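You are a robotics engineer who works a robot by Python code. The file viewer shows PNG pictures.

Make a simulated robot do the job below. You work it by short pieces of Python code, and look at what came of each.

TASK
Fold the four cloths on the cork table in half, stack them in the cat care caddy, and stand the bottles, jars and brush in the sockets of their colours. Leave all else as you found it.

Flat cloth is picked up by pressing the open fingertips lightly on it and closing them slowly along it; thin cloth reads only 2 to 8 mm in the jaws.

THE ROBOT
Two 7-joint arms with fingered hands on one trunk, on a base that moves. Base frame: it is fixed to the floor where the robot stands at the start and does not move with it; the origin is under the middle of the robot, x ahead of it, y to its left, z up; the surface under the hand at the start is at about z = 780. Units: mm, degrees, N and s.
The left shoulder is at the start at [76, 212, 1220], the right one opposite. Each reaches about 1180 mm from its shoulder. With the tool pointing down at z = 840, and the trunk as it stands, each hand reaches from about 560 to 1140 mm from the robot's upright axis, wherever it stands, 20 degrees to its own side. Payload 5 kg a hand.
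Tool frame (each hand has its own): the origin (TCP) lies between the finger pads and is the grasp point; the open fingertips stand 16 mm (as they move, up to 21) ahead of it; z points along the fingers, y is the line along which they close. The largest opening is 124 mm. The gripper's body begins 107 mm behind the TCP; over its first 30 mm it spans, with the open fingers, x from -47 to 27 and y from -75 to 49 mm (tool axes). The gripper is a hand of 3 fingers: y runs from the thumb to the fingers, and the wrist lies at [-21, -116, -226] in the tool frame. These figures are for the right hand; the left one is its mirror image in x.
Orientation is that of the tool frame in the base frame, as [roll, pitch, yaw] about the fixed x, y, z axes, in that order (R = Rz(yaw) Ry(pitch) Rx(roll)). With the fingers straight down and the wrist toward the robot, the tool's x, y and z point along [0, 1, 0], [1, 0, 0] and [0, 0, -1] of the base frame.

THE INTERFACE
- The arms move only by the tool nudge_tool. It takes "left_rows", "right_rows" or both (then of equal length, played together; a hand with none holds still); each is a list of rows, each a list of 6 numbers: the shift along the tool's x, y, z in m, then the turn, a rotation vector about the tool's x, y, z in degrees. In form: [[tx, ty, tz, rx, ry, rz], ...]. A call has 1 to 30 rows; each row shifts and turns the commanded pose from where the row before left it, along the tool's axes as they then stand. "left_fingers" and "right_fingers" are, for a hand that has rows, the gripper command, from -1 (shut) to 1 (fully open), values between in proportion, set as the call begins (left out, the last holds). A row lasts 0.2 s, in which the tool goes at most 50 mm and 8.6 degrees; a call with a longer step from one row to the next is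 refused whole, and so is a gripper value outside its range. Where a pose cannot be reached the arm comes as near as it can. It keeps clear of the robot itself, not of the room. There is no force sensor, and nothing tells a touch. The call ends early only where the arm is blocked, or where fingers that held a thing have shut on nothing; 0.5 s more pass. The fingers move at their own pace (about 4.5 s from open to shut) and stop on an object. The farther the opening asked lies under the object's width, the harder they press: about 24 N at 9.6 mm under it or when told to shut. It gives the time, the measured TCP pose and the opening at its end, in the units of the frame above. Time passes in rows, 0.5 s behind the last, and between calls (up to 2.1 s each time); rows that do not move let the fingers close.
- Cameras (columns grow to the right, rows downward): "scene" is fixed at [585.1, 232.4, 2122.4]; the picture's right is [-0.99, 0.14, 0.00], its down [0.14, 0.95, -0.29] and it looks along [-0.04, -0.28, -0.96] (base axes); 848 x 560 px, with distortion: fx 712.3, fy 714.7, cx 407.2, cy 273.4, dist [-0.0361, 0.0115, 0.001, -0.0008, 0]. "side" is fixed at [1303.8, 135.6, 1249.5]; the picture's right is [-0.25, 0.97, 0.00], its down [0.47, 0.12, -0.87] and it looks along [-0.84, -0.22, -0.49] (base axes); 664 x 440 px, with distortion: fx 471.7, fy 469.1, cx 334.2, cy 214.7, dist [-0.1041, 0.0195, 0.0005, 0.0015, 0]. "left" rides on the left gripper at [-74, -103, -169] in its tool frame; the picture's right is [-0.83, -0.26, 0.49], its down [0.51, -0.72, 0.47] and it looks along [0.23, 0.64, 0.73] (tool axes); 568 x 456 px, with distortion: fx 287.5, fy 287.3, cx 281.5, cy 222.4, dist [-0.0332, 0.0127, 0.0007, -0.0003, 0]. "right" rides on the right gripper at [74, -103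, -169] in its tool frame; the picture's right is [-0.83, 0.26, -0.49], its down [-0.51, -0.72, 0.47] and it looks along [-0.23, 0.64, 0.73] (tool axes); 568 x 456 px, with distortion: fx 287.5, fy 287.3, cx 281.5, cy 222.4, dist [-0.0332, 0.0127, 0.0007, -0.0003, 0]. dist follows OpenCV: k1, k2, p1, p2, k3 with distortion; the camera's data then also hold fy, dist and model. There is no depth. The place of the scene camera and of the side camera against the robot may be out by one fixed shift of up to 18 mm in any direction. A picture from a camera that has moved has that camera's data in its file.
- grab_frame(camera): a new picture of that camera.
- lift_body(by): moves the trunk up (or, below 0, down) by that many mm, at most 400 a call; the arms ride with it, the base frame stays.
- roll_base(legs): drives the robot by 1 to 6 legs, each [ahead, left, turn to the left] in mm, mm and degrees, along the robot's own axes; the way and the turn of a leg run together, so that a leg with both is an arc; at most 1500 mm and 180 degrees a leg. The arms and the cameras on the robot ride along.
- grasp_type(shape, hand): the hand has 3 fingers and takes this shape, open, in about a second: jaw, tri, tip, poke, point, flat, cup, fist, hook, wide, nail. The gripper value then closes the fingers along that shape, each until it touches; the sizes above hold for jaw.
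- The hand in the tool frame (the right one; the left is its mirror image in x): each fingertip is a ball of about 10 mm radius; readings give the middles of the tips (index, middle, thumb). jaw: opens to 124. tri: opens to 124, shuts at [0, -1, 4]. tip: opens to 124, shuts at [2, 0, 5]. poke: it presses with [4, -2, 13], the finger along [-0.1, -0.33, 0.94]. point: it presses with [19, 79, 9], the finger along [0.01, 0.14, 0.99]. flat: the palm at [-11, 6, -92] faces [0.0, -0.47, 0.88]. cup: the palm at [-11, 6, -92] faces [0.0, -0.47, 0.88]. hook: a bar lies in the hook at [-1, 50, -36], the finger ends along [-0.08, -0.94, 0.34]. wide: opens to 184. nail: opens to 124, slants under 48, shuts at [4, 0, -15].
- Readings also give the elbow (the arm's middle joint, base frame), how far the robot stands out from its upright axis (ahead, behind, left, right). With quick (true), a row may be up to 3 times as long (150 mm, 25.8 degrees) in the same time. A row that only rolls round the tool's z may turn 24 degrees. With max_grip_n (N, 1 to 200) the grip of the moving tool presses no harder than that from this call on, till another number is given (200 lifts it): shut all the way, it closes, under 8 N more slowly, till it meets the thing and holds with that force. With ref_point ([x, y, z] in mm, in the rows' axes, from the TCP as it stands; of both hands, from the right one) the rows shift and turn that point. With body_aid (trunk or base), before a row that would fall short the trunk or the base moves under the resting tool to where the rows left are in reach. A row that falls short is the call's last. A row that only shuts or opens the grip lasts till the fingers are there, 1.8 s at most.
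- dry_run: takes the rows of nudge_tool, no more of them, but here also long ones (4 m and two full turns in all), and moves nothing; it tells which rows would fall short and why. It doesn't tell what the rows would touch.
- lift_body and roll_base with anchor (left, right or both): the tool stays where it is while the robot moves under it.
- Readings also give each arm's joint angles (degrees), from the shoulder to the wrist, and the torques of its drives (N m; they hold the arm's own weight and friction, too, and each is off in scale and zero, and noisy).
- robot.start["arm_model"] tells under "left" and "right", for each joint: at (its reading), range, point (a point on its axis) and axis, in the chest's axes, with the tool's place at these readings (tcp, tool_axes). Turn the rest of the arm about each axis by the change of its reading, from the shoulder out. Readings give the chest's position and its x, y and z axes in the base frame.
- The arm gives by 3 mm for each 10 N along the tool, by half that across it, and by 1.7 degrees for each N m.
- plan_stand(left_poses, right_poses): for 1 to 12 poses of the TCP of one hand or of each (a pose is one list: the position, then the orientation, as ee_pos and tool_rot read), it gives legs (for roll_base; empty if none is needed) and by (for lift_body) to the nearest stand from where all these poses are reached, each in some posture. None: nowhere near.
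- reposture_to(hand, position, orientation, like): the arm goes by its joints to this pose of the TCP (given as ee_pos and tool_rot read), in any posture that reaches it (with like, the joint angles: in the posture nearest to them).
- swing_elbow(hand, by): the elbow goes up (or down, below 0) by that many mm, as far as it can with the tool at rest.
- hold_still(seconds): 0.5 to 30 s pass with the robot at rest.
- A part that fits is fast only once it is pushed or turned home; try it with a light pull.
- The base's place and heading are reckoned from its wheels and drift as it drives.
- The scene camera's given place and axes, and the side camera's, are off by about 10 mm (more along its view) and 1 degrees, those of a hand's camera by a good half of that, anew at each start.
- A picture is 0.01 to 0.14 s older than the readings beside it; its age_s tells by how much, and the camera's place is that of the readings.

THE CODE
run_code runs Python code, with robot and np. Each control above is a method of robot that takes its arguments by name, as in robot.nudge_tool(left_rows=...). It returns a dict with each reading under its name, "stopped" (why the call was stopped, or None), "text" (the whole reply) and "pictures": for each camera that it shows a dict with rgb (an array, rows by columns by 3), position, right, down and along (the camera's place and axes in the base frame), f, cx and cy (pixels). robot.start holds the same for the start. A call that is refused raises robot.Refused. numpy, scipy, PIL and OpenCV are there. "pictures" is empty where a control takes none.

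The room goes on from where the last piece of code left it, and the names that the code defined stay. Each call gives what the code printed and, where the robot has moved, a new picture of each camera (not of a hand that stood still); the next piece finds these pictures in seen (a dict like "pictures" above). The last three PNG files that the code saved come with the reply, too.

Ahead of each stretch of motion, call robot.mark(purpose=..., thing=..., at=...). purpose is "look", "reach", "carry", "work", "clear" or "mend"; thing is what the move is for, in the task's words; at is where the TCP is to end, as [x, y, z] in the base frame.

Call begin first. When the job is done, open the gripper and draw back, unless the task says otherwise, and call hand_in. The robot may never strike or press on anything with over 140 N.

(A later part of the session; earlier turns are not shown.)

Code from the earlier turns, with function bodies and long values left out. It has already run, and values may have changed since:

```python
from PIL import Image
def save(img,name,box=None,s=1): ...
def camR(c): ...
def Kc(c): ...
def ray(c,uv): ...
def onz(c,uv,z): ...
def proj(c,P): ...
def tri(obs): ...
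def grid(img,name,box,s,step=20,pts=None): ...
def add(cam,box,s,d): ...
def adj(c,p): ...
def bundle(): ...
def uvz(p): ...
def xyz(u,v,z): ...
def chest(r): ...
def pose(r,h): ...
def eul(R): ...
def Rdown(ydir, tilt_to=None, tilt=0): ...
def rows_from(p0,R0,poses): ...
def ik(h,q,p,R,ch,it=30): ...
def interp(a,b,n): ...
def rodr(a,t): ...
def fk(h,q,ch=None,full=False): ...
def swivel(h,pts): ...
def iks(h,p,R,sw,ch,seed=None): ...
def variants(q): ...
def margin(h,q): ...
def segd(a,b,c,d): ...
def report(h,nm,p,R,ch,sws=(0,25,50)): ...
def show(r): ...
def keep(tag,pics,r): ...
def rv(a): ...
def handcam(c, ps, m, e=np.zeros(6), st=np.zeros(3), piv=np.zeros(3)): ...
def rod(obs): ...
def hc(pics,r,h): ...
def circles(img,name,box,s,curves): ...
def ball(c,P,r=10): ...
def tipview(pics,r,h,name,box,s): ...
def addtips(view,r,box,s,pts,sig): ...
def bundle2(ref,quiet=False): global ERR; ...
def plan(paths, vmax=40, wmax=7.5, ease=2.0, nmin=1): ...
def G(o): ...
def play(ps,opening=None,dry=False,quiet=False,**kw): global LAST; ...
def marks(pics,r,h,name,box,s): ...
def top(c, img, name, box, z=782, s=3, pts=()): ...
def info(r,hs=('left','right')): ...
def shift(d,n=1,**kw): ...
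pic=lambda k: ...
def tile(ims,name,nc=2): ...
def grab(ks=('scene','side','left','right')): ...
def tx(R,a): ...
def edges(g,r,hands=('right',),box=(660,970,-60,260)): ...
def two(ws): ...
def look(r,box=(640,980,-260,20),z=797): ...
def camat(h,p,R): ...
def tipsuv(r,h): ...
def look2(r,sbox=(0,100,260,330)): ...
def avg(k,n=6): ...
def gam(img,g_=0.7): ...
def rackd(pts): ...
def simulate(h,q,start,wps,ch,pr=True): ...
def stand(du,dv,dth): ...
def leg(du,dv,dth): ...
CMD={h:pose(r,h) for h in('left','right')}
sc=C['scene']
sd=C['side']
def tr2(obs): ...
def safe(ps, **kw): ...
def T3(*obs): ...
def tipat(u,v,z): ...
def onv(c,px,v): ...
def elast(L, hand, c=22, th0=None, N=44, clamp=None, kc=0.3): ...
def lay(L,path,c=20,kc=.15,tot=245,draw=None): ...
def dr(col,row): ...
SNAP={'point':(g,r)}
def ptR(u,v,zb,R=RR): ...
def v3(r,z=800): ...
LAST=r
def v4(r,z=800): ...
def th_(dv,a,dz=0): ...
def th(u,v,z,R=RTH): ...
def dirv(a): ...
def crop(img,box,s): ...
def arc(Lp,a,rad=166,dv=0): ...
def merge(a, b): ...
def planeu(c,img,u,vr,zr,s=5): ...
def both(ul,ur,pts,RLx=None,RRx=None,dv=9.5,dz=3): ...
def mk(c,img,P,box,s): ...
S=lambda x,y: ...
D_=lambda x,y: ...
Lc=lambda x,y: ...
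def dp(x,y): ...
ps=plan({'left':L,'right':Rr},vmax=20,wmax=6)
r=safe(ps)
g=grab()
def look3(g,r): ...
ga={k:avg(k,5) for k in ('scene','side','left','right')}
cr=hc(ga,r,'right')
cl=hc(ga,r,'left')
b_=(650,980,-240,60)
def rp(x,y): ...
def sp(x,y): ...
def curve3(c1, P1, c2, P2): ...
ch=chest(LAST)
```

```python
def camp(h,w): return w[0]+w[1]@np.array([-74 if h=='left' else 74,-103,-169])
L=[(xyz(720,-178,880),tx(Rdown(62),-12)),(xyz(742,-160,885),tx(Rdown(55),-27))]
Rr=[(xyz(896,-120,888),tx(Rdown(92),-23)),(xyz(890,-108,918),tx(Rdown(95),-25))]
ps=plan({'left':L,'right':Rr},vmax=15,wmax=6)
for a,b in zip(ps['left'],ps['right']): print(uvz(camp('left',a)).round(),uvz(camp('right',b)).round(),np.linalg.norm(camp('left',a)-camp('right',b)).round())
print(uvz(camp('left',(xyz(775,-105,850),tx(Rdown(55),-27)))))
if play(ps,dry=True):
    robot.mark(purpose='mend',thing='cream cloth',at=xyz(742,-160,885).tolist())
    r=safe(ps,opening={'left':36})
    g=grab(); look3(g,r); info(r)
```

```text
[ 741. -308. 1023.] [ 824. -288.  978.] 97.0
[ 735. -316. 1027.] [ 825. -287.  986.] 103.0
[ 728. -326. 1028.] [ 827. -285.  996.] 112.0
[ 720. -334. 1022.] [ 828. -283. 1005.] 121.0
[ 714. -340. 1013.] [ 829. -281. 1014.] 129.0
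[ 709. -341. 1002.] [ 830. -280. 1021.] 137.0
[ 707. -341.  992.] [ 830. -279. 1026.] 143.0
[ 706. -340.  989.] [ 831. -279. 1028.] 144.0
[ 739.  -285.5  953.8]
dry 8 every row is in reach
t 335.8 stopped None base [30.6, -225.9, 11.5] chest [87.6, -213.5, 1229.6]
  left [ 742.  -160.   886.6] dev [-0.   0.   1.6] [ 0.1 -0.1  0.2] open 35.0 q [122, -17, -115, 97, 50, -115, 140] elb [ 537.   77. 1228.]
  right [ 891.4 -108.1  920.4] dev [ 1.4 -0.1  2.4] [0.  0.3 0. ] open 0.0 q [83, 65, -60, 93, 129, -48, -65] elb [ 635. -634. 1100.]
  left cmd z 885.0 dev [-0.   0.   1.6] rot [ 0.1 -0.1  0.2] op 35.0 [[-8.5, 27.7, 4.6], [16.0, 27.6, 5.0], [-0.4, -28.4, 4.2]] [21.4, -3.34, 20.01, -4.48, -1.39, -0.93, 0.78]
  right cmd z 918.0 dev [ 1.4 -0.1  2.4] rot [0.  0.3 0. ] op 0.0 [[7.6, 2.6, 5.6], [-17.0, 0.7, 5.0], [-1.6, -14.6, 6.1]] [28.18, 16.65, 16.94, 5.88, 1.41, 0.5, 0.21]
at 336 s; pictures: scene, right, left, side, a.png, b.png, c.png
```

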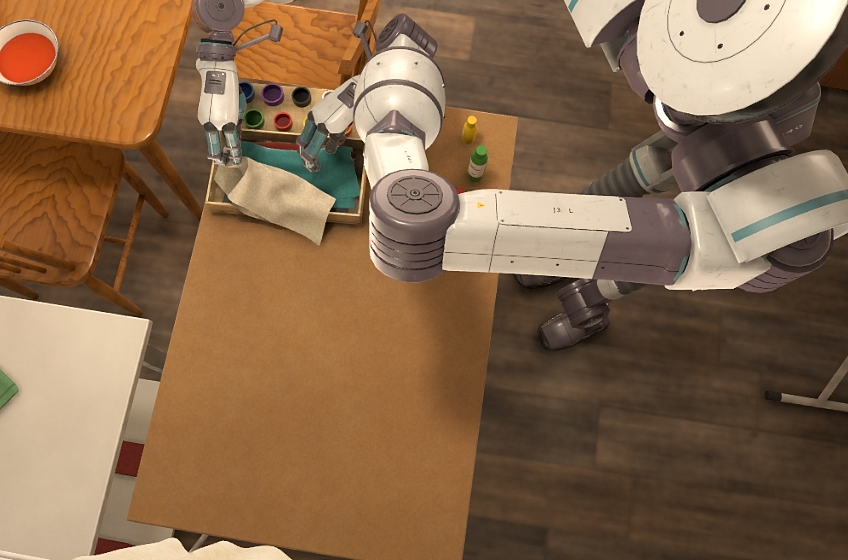

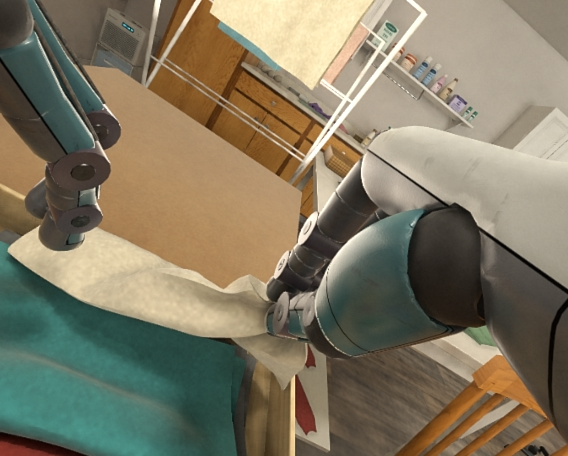

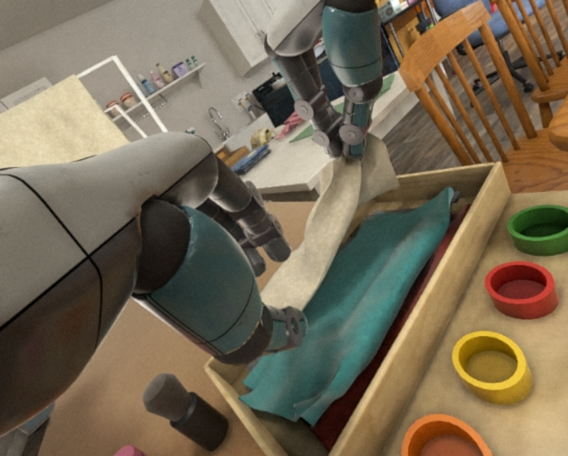

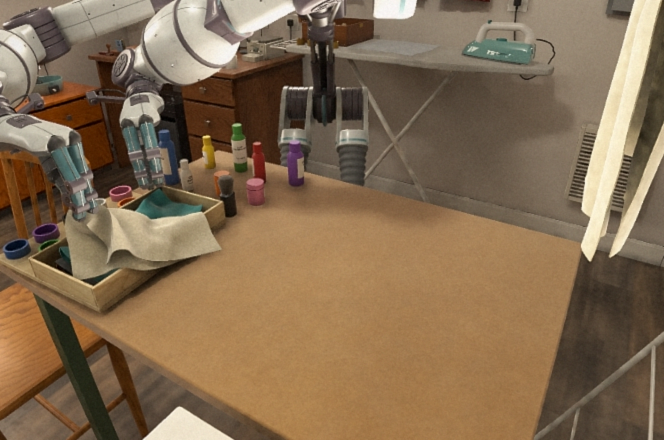

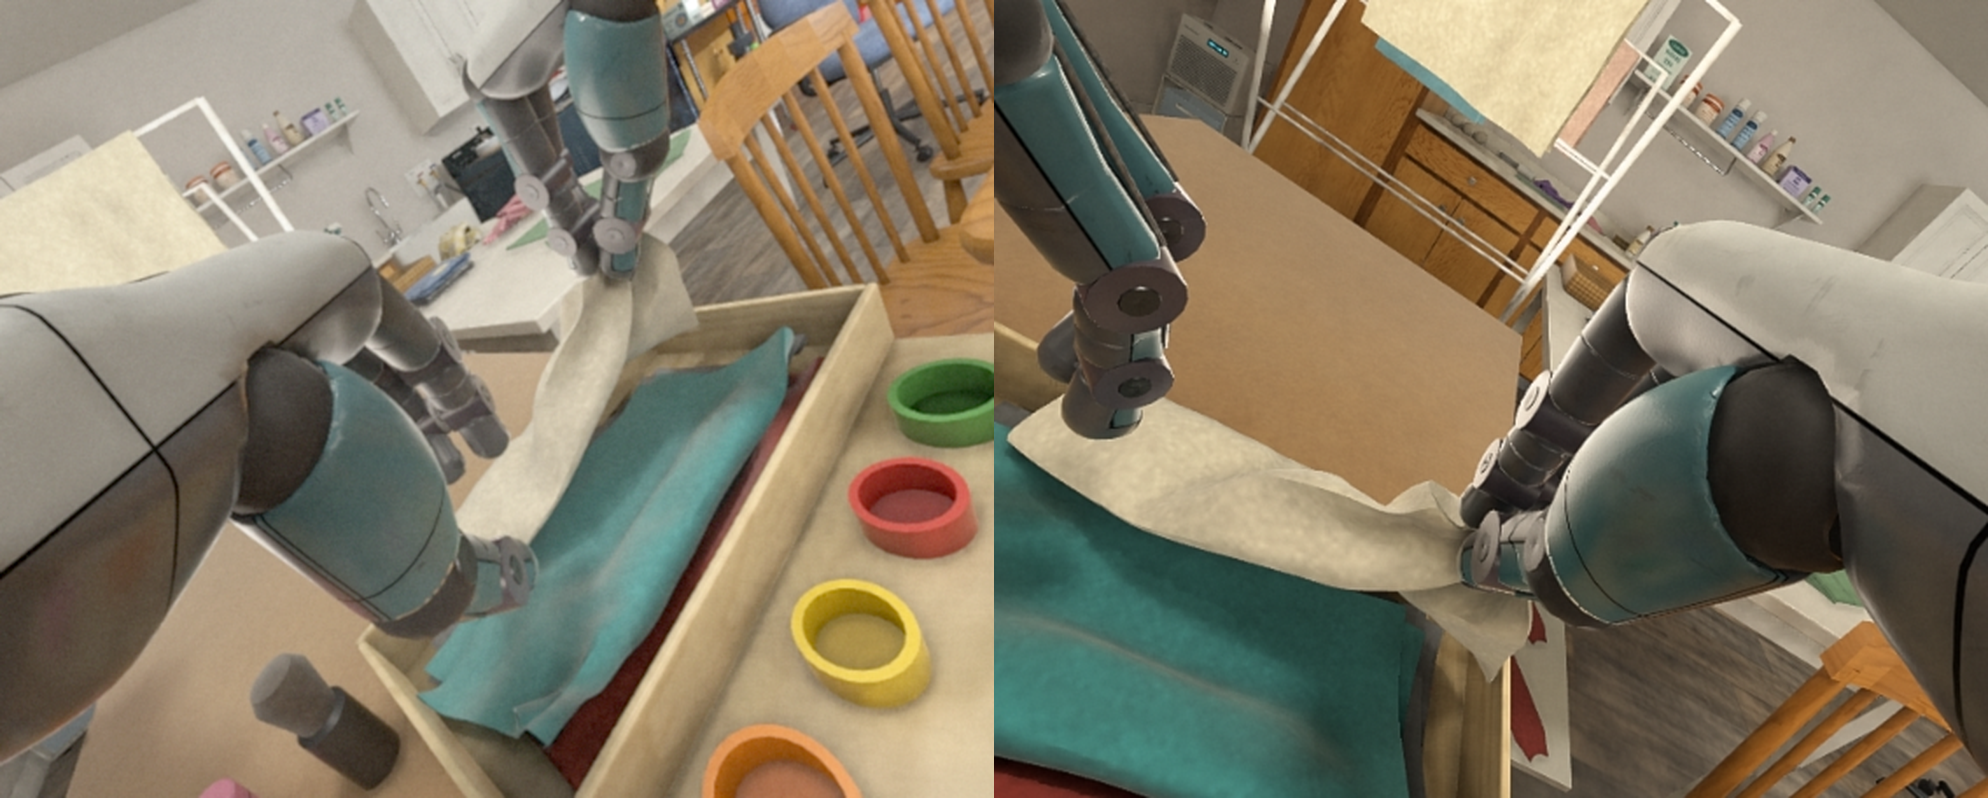

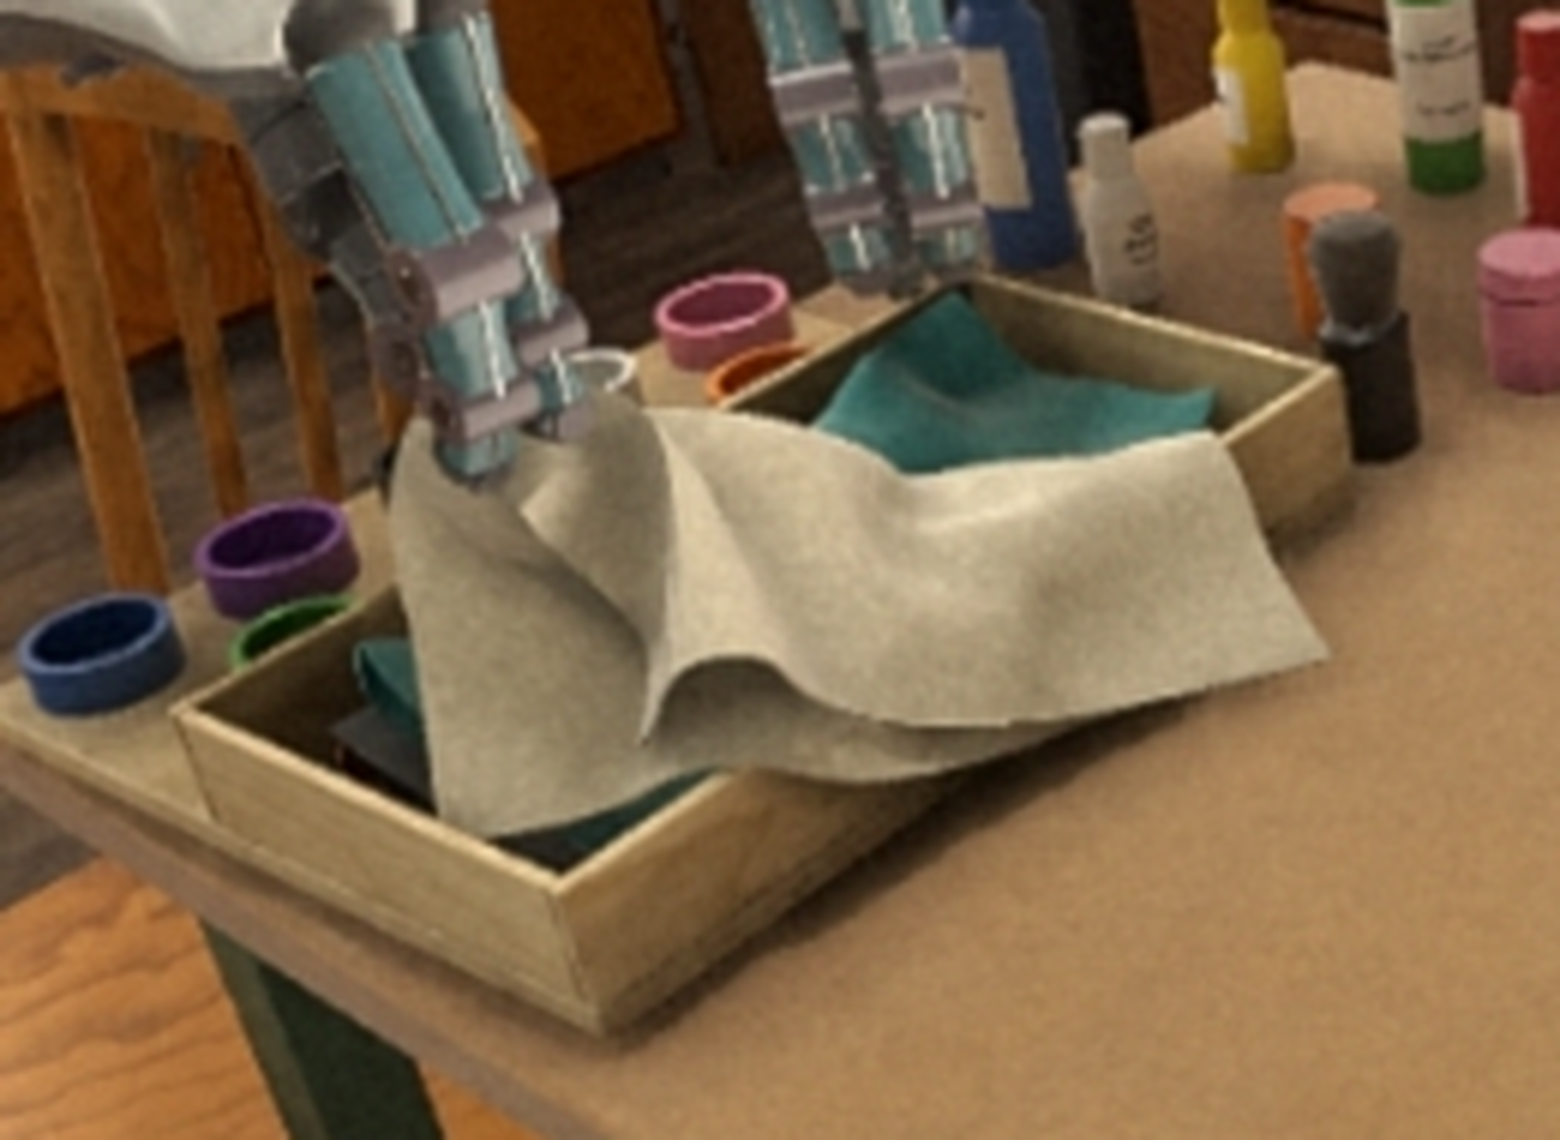

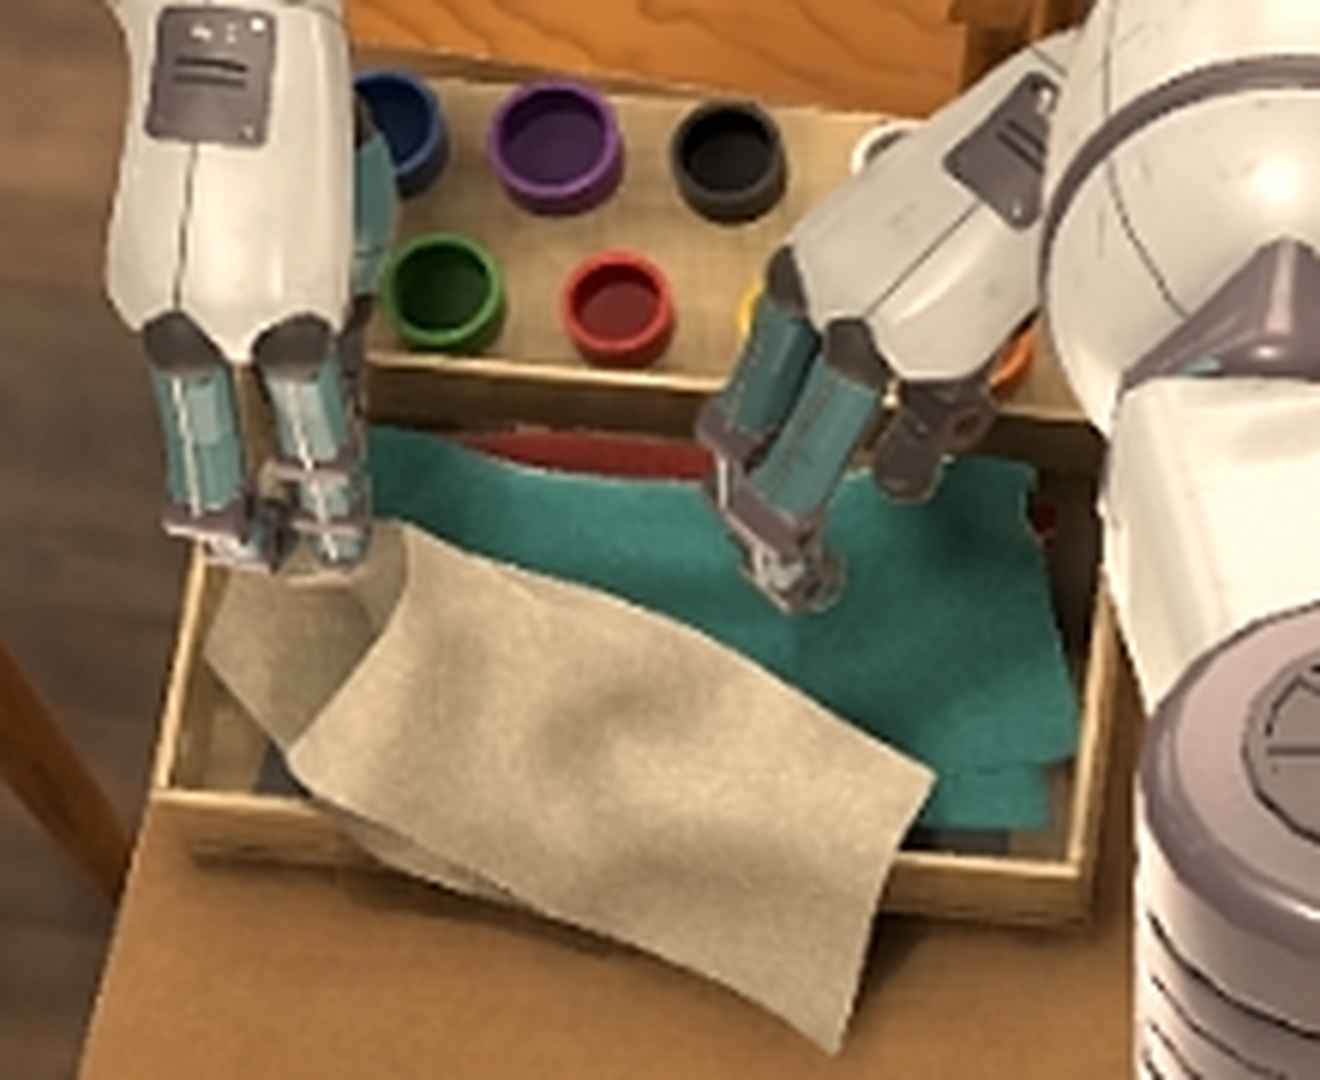

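```python
ga={k:avg(k,5) for k in ('scene','side','left','right')}
cr=hc(ga,r,'right'); cl=hc(ga,r,'left'); SNAP['slip2']=(ga,r)
save(ga['right']['rgb'],'a.png',(0,190,320,400),6)
save(gam(ga['left']['rgb']),'b.png',(220,130,480,430),5)
save(ga['scene']['rgb'],'c.png',(180,70,400,250),6)
```

```text
at 336 s; pictures: a.png, b.png, c.png
```

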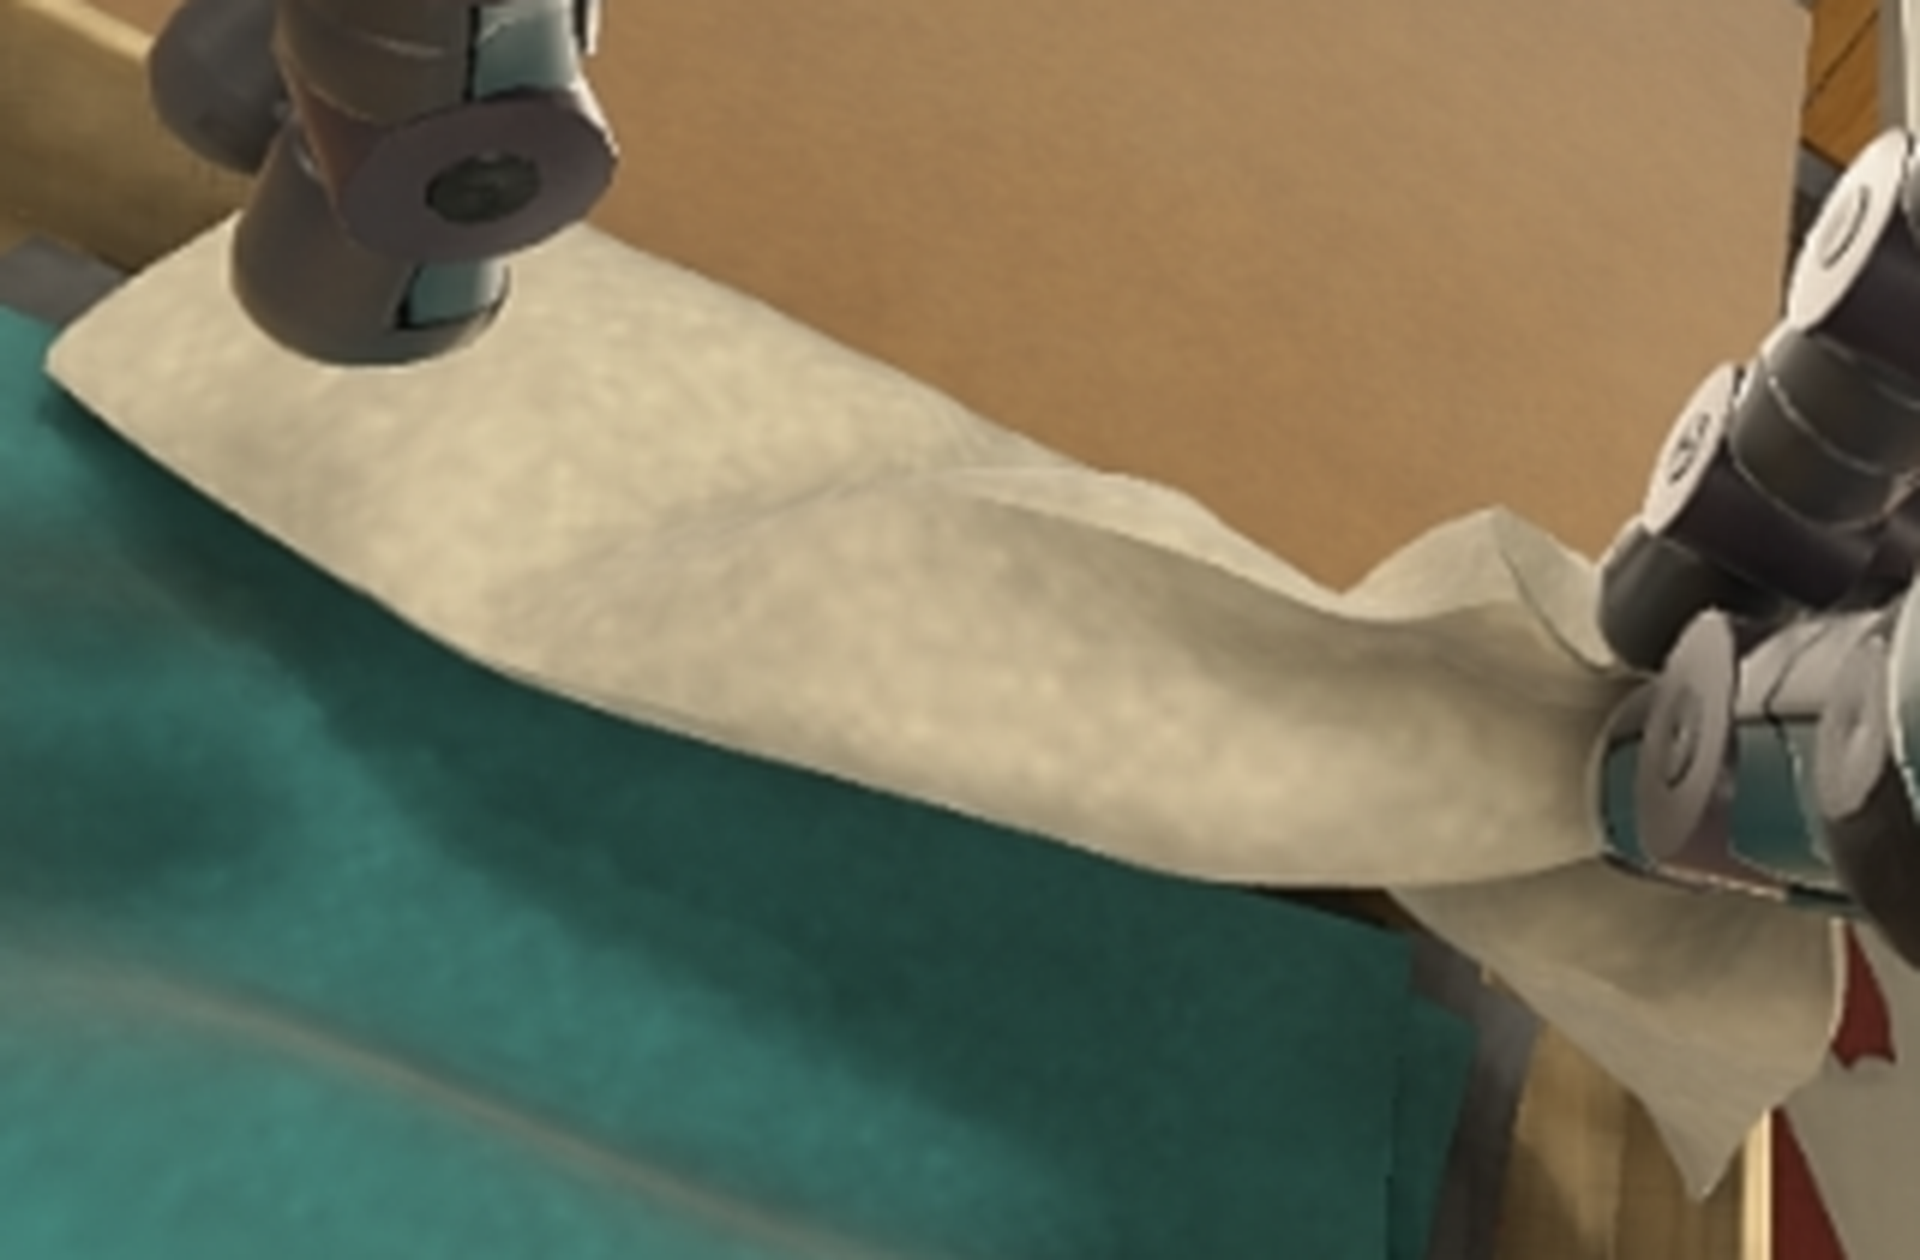

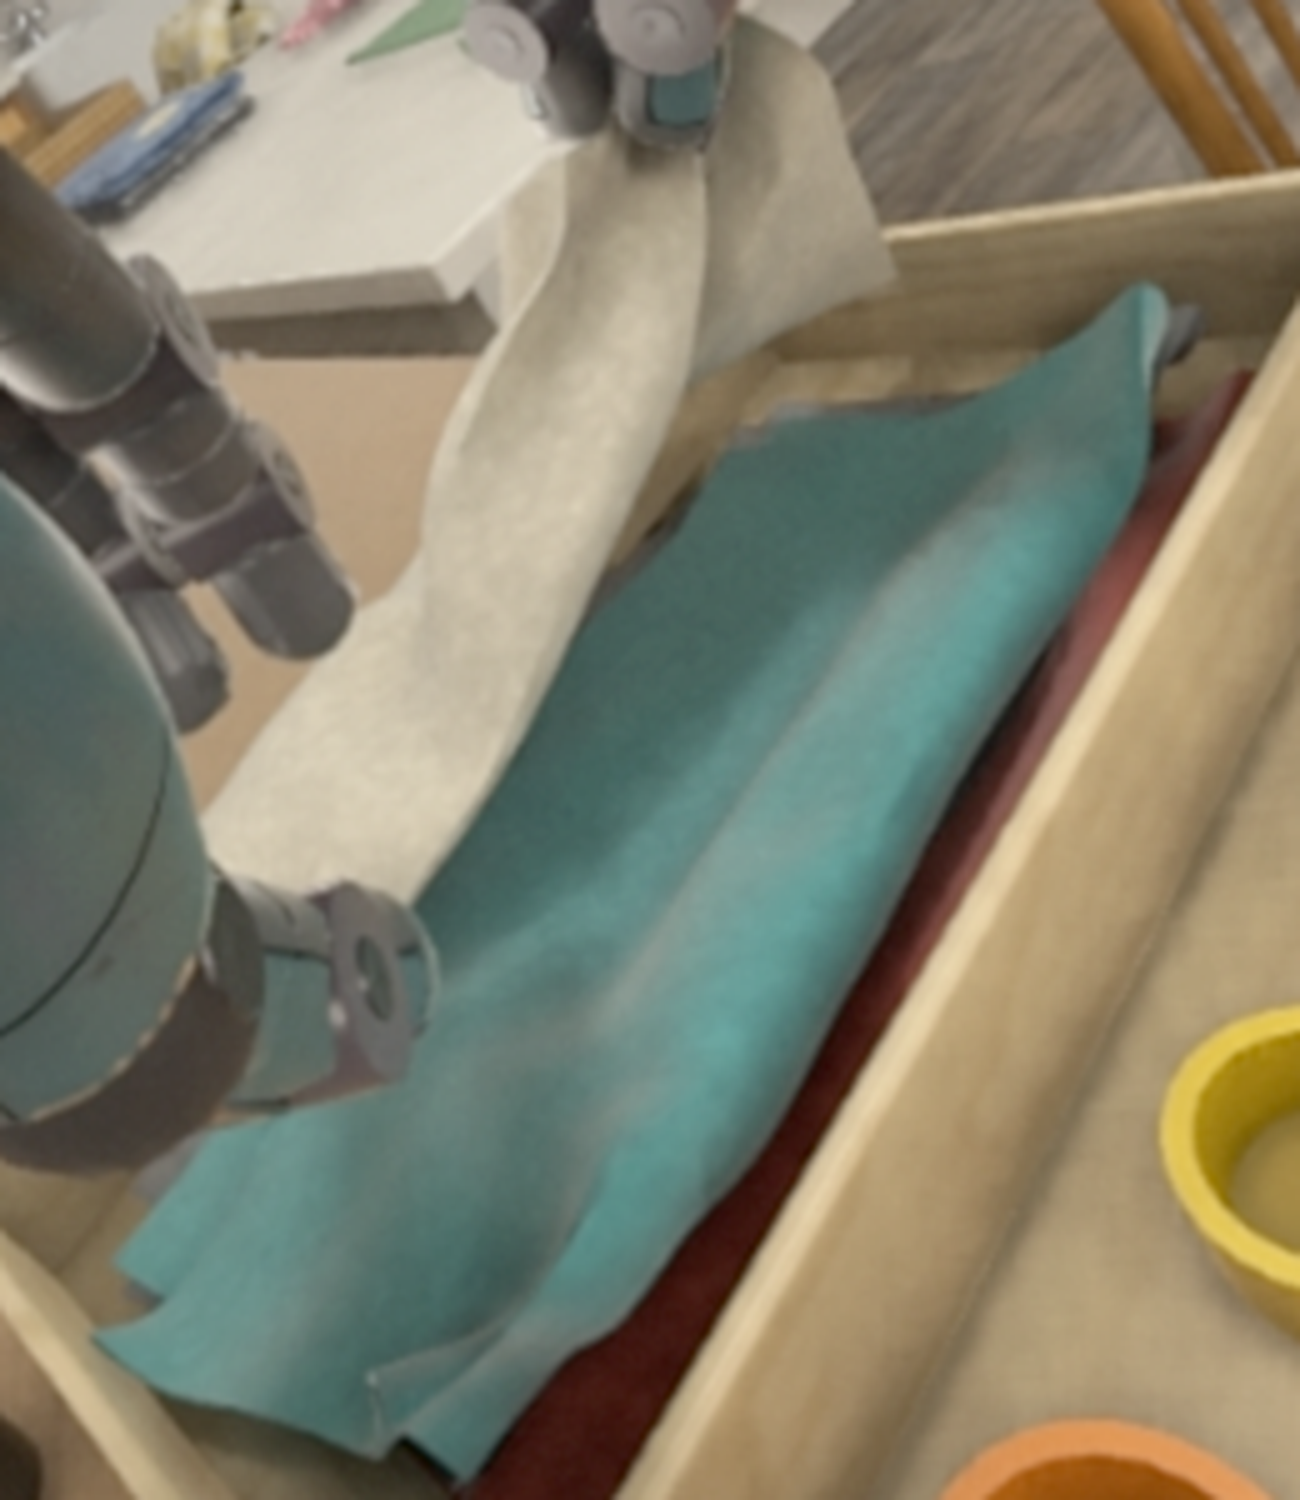

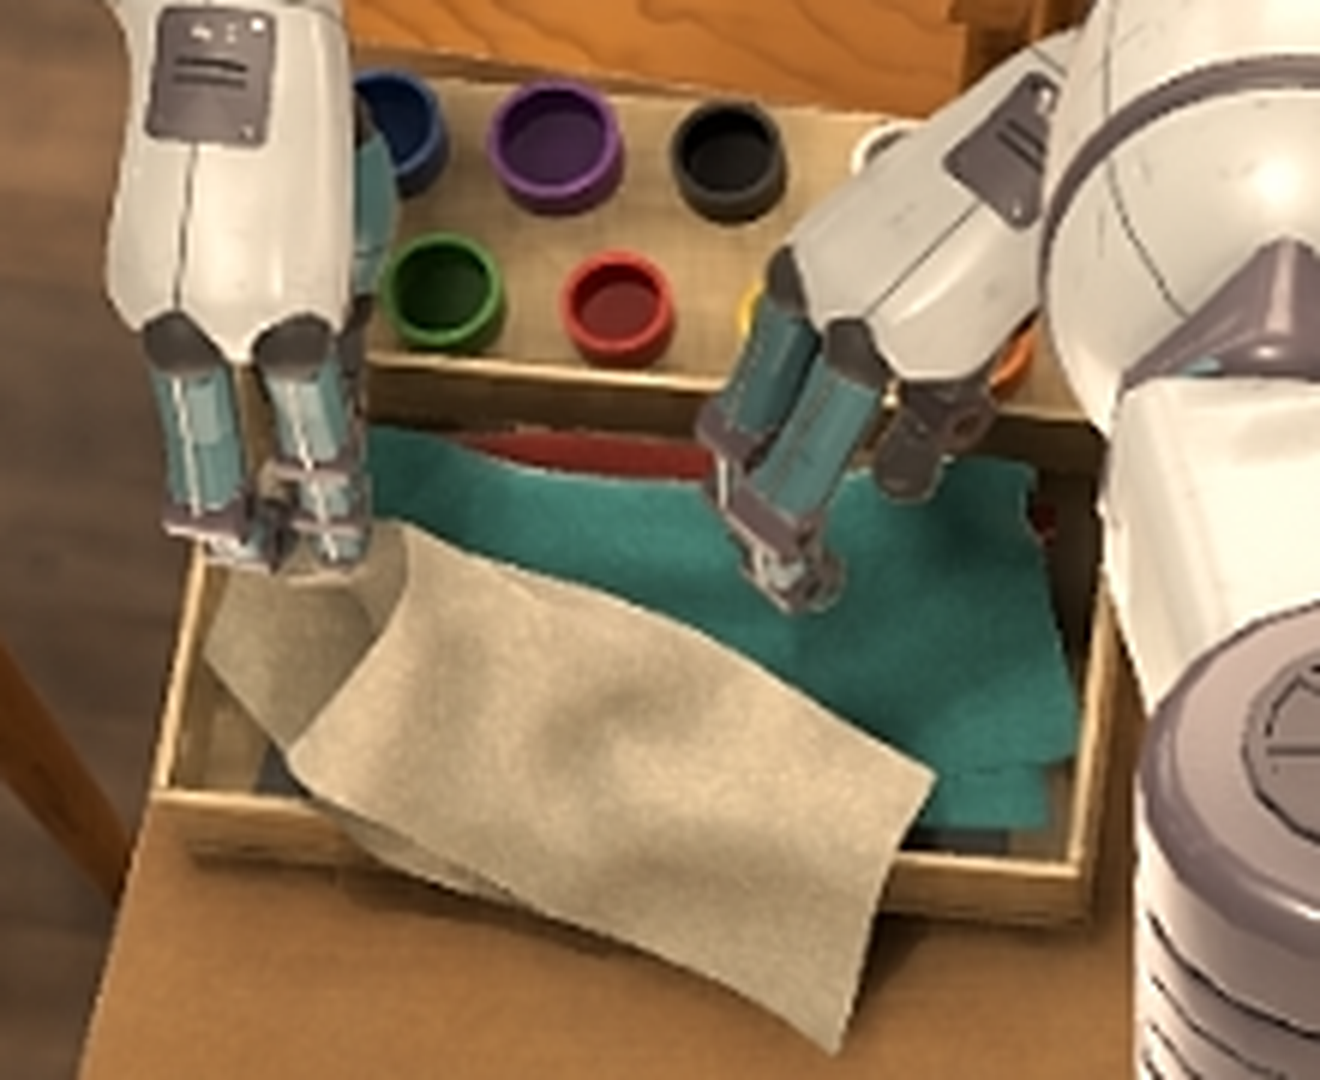

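```python
def rp(x,y): return (0+(x+.5)/6-.5,190+(y+.5)/6-.5)
def lp(x,y): return (220+(x+.5)/5-.5,130+(y+.5)/5-.5)
print('crease corner',T3((sc,sp(936,776)),(cr,rp(45,365))))
pts=[sp(890,750),sp(850,725),sp(800,690),sp(750,657),sp(700,630),sp(640,606),sp(560,580)]
curve3(sc,pts,cr,[rp(45,372),rp(200,492),rp(400,620),rp(520,680),rp(700,740),rp(900,795),rp(1180,878),rp(1400,888)])
print('left'); curve3(sc,pts[1:],cl,[lp(380,950),lp(420,895),lp(480,810),lp(530,725),lp(590,600),lp(660,450),lp(692,370)])
print('teal corner',T3((sc,sp(1076,752)),(cl,lp(95,1336))),T3((sc,sp(1046,828)),(cl,lp(115,1265))),T3((sc,sp(1032,466)),(cl,lp(465,1485))))
```

```text
crease corner (array([709.1, -97.2, 812.9]), [0.5, 0.5])
(array([ 724.6, -102.5,  816.1]), [0.1, 0.1])
(array([ 738.2, -107.3,  820.1]), [0.1, 0.1])
(array([ 754.9, -113.7,  827.6]), [0.2, 0.2])
(array([ 771.8, -119.4,  834.1]), [0.0, 0.0])
(array([ 788. , -123.2,  840.7]), [0.0, 0.0])
(array([ 806.7, -125. ,  848.3]), [0.1, 0.1])
(array([ 831.1, -125.6,  857.7]), [0.2, 0.2])
left
(array([ 742.2, -110.1,  814. ]), [2.9, 2.9])
(array([ 756.3, -116.4,  820.7]), [0.1, 0.1])
(array([ 773.2, -122.2,  827.3]), [0.1, 0.1])
(array([ 789.6, -126. ,  834. ]), [0.1, 0.1])
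(array([ 808.2, -127.7,  841.6]), [0.2, 0.2])
(array([ 833. , -128.4,  850.7]), [0.2, 0.2])
teal corner (array([ 665.2, -114.2,  810.8]), [0.7, 0.7]) (array([671.9, -91.1, 798.9]), [0.3, 0.3]) (array([ 695.1, -203.8,  827.9]), [0.9, 0.9])
at 336 s; pictures: none, as the robot has not moved
```

```python
RLg=tx(Rdown(56),-28)
L=[(xyz(755,-122,884),RLg),(xyz(758,-110,856),RLg)]
Rr=[(xyz(888,-108,936),tx(Rdown(95),-25)),(xyz(887,-108,943),tx(Rdown(95),-25))]
ps=plan({'left':L,'right':Rr},vmax=12,wmax=6)
for a,b in list(zip(ps['left'],ps['right']))[::3]: print(uvz(camp('left',a)).round(),uvz(camp('right',b)).round(),np.linalg.norm(camp('left',a)-camp('right',b)).round())
def tips(r,h):
    p,R=pose(r,h); return [uvz(p+R@np.array(t)).round(1).tolist() for t in r[h+'_fingertips']]
if play(ps,dry=True):
    r=safe(ps,opening={'left':56})
    ga={k:avg(k,4) for k in ('scene','side','left','right')}
    cr=hc(ga,r,'right'); cl=hc(ga,r,'left')
    save(ga['right']['rgb'],'a.png',(0,190,320,400),6)
    save(gam(ga['left']['rgb']),'b.png',(200,130,460,430),5)
    save(ga['scene']['rgb'],'c.png',(180,70,400,250),6)
    print(tips(r,'left'))
```

```text
[ 707. -338.  989.] [ 831. -279. 1029.] 143.0
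[ 718. -313.  986.] [ 829. -279. 1041.] 129.0
[ 724. -294.  967.] [ 828. -279. 1051.] 135.0
dry 9 every row is in reach
t 337.9 stopped None base [30.6, -225.9, 11.5] chest [87.0, -213.8, 1232.5]
  left [ 758.1 -109.7  858.3] dev [0.1 0.3 2.3] [-0.2 -0.1 -0. ] open 54.0 q [117, -12, -116, 96, 42, -115, 137] elb [ 529.  118. 1192.]
  right [ 888.6 -108.4  944.3] dev [ 1.6 -0.4  1.3] [0.  0.3 0. ] open 0.0 q [85, 66, -60, 94, 129, -49, -63] elb [ 635. -637. 1114.]
[[784.7, -86.0, 871.5], [764.8, -70.7, 871.6], [740.6, -136.8, 836.4]]
at 338 s; pictures: scene, right, left, side, a.png, b.png, c.png
```

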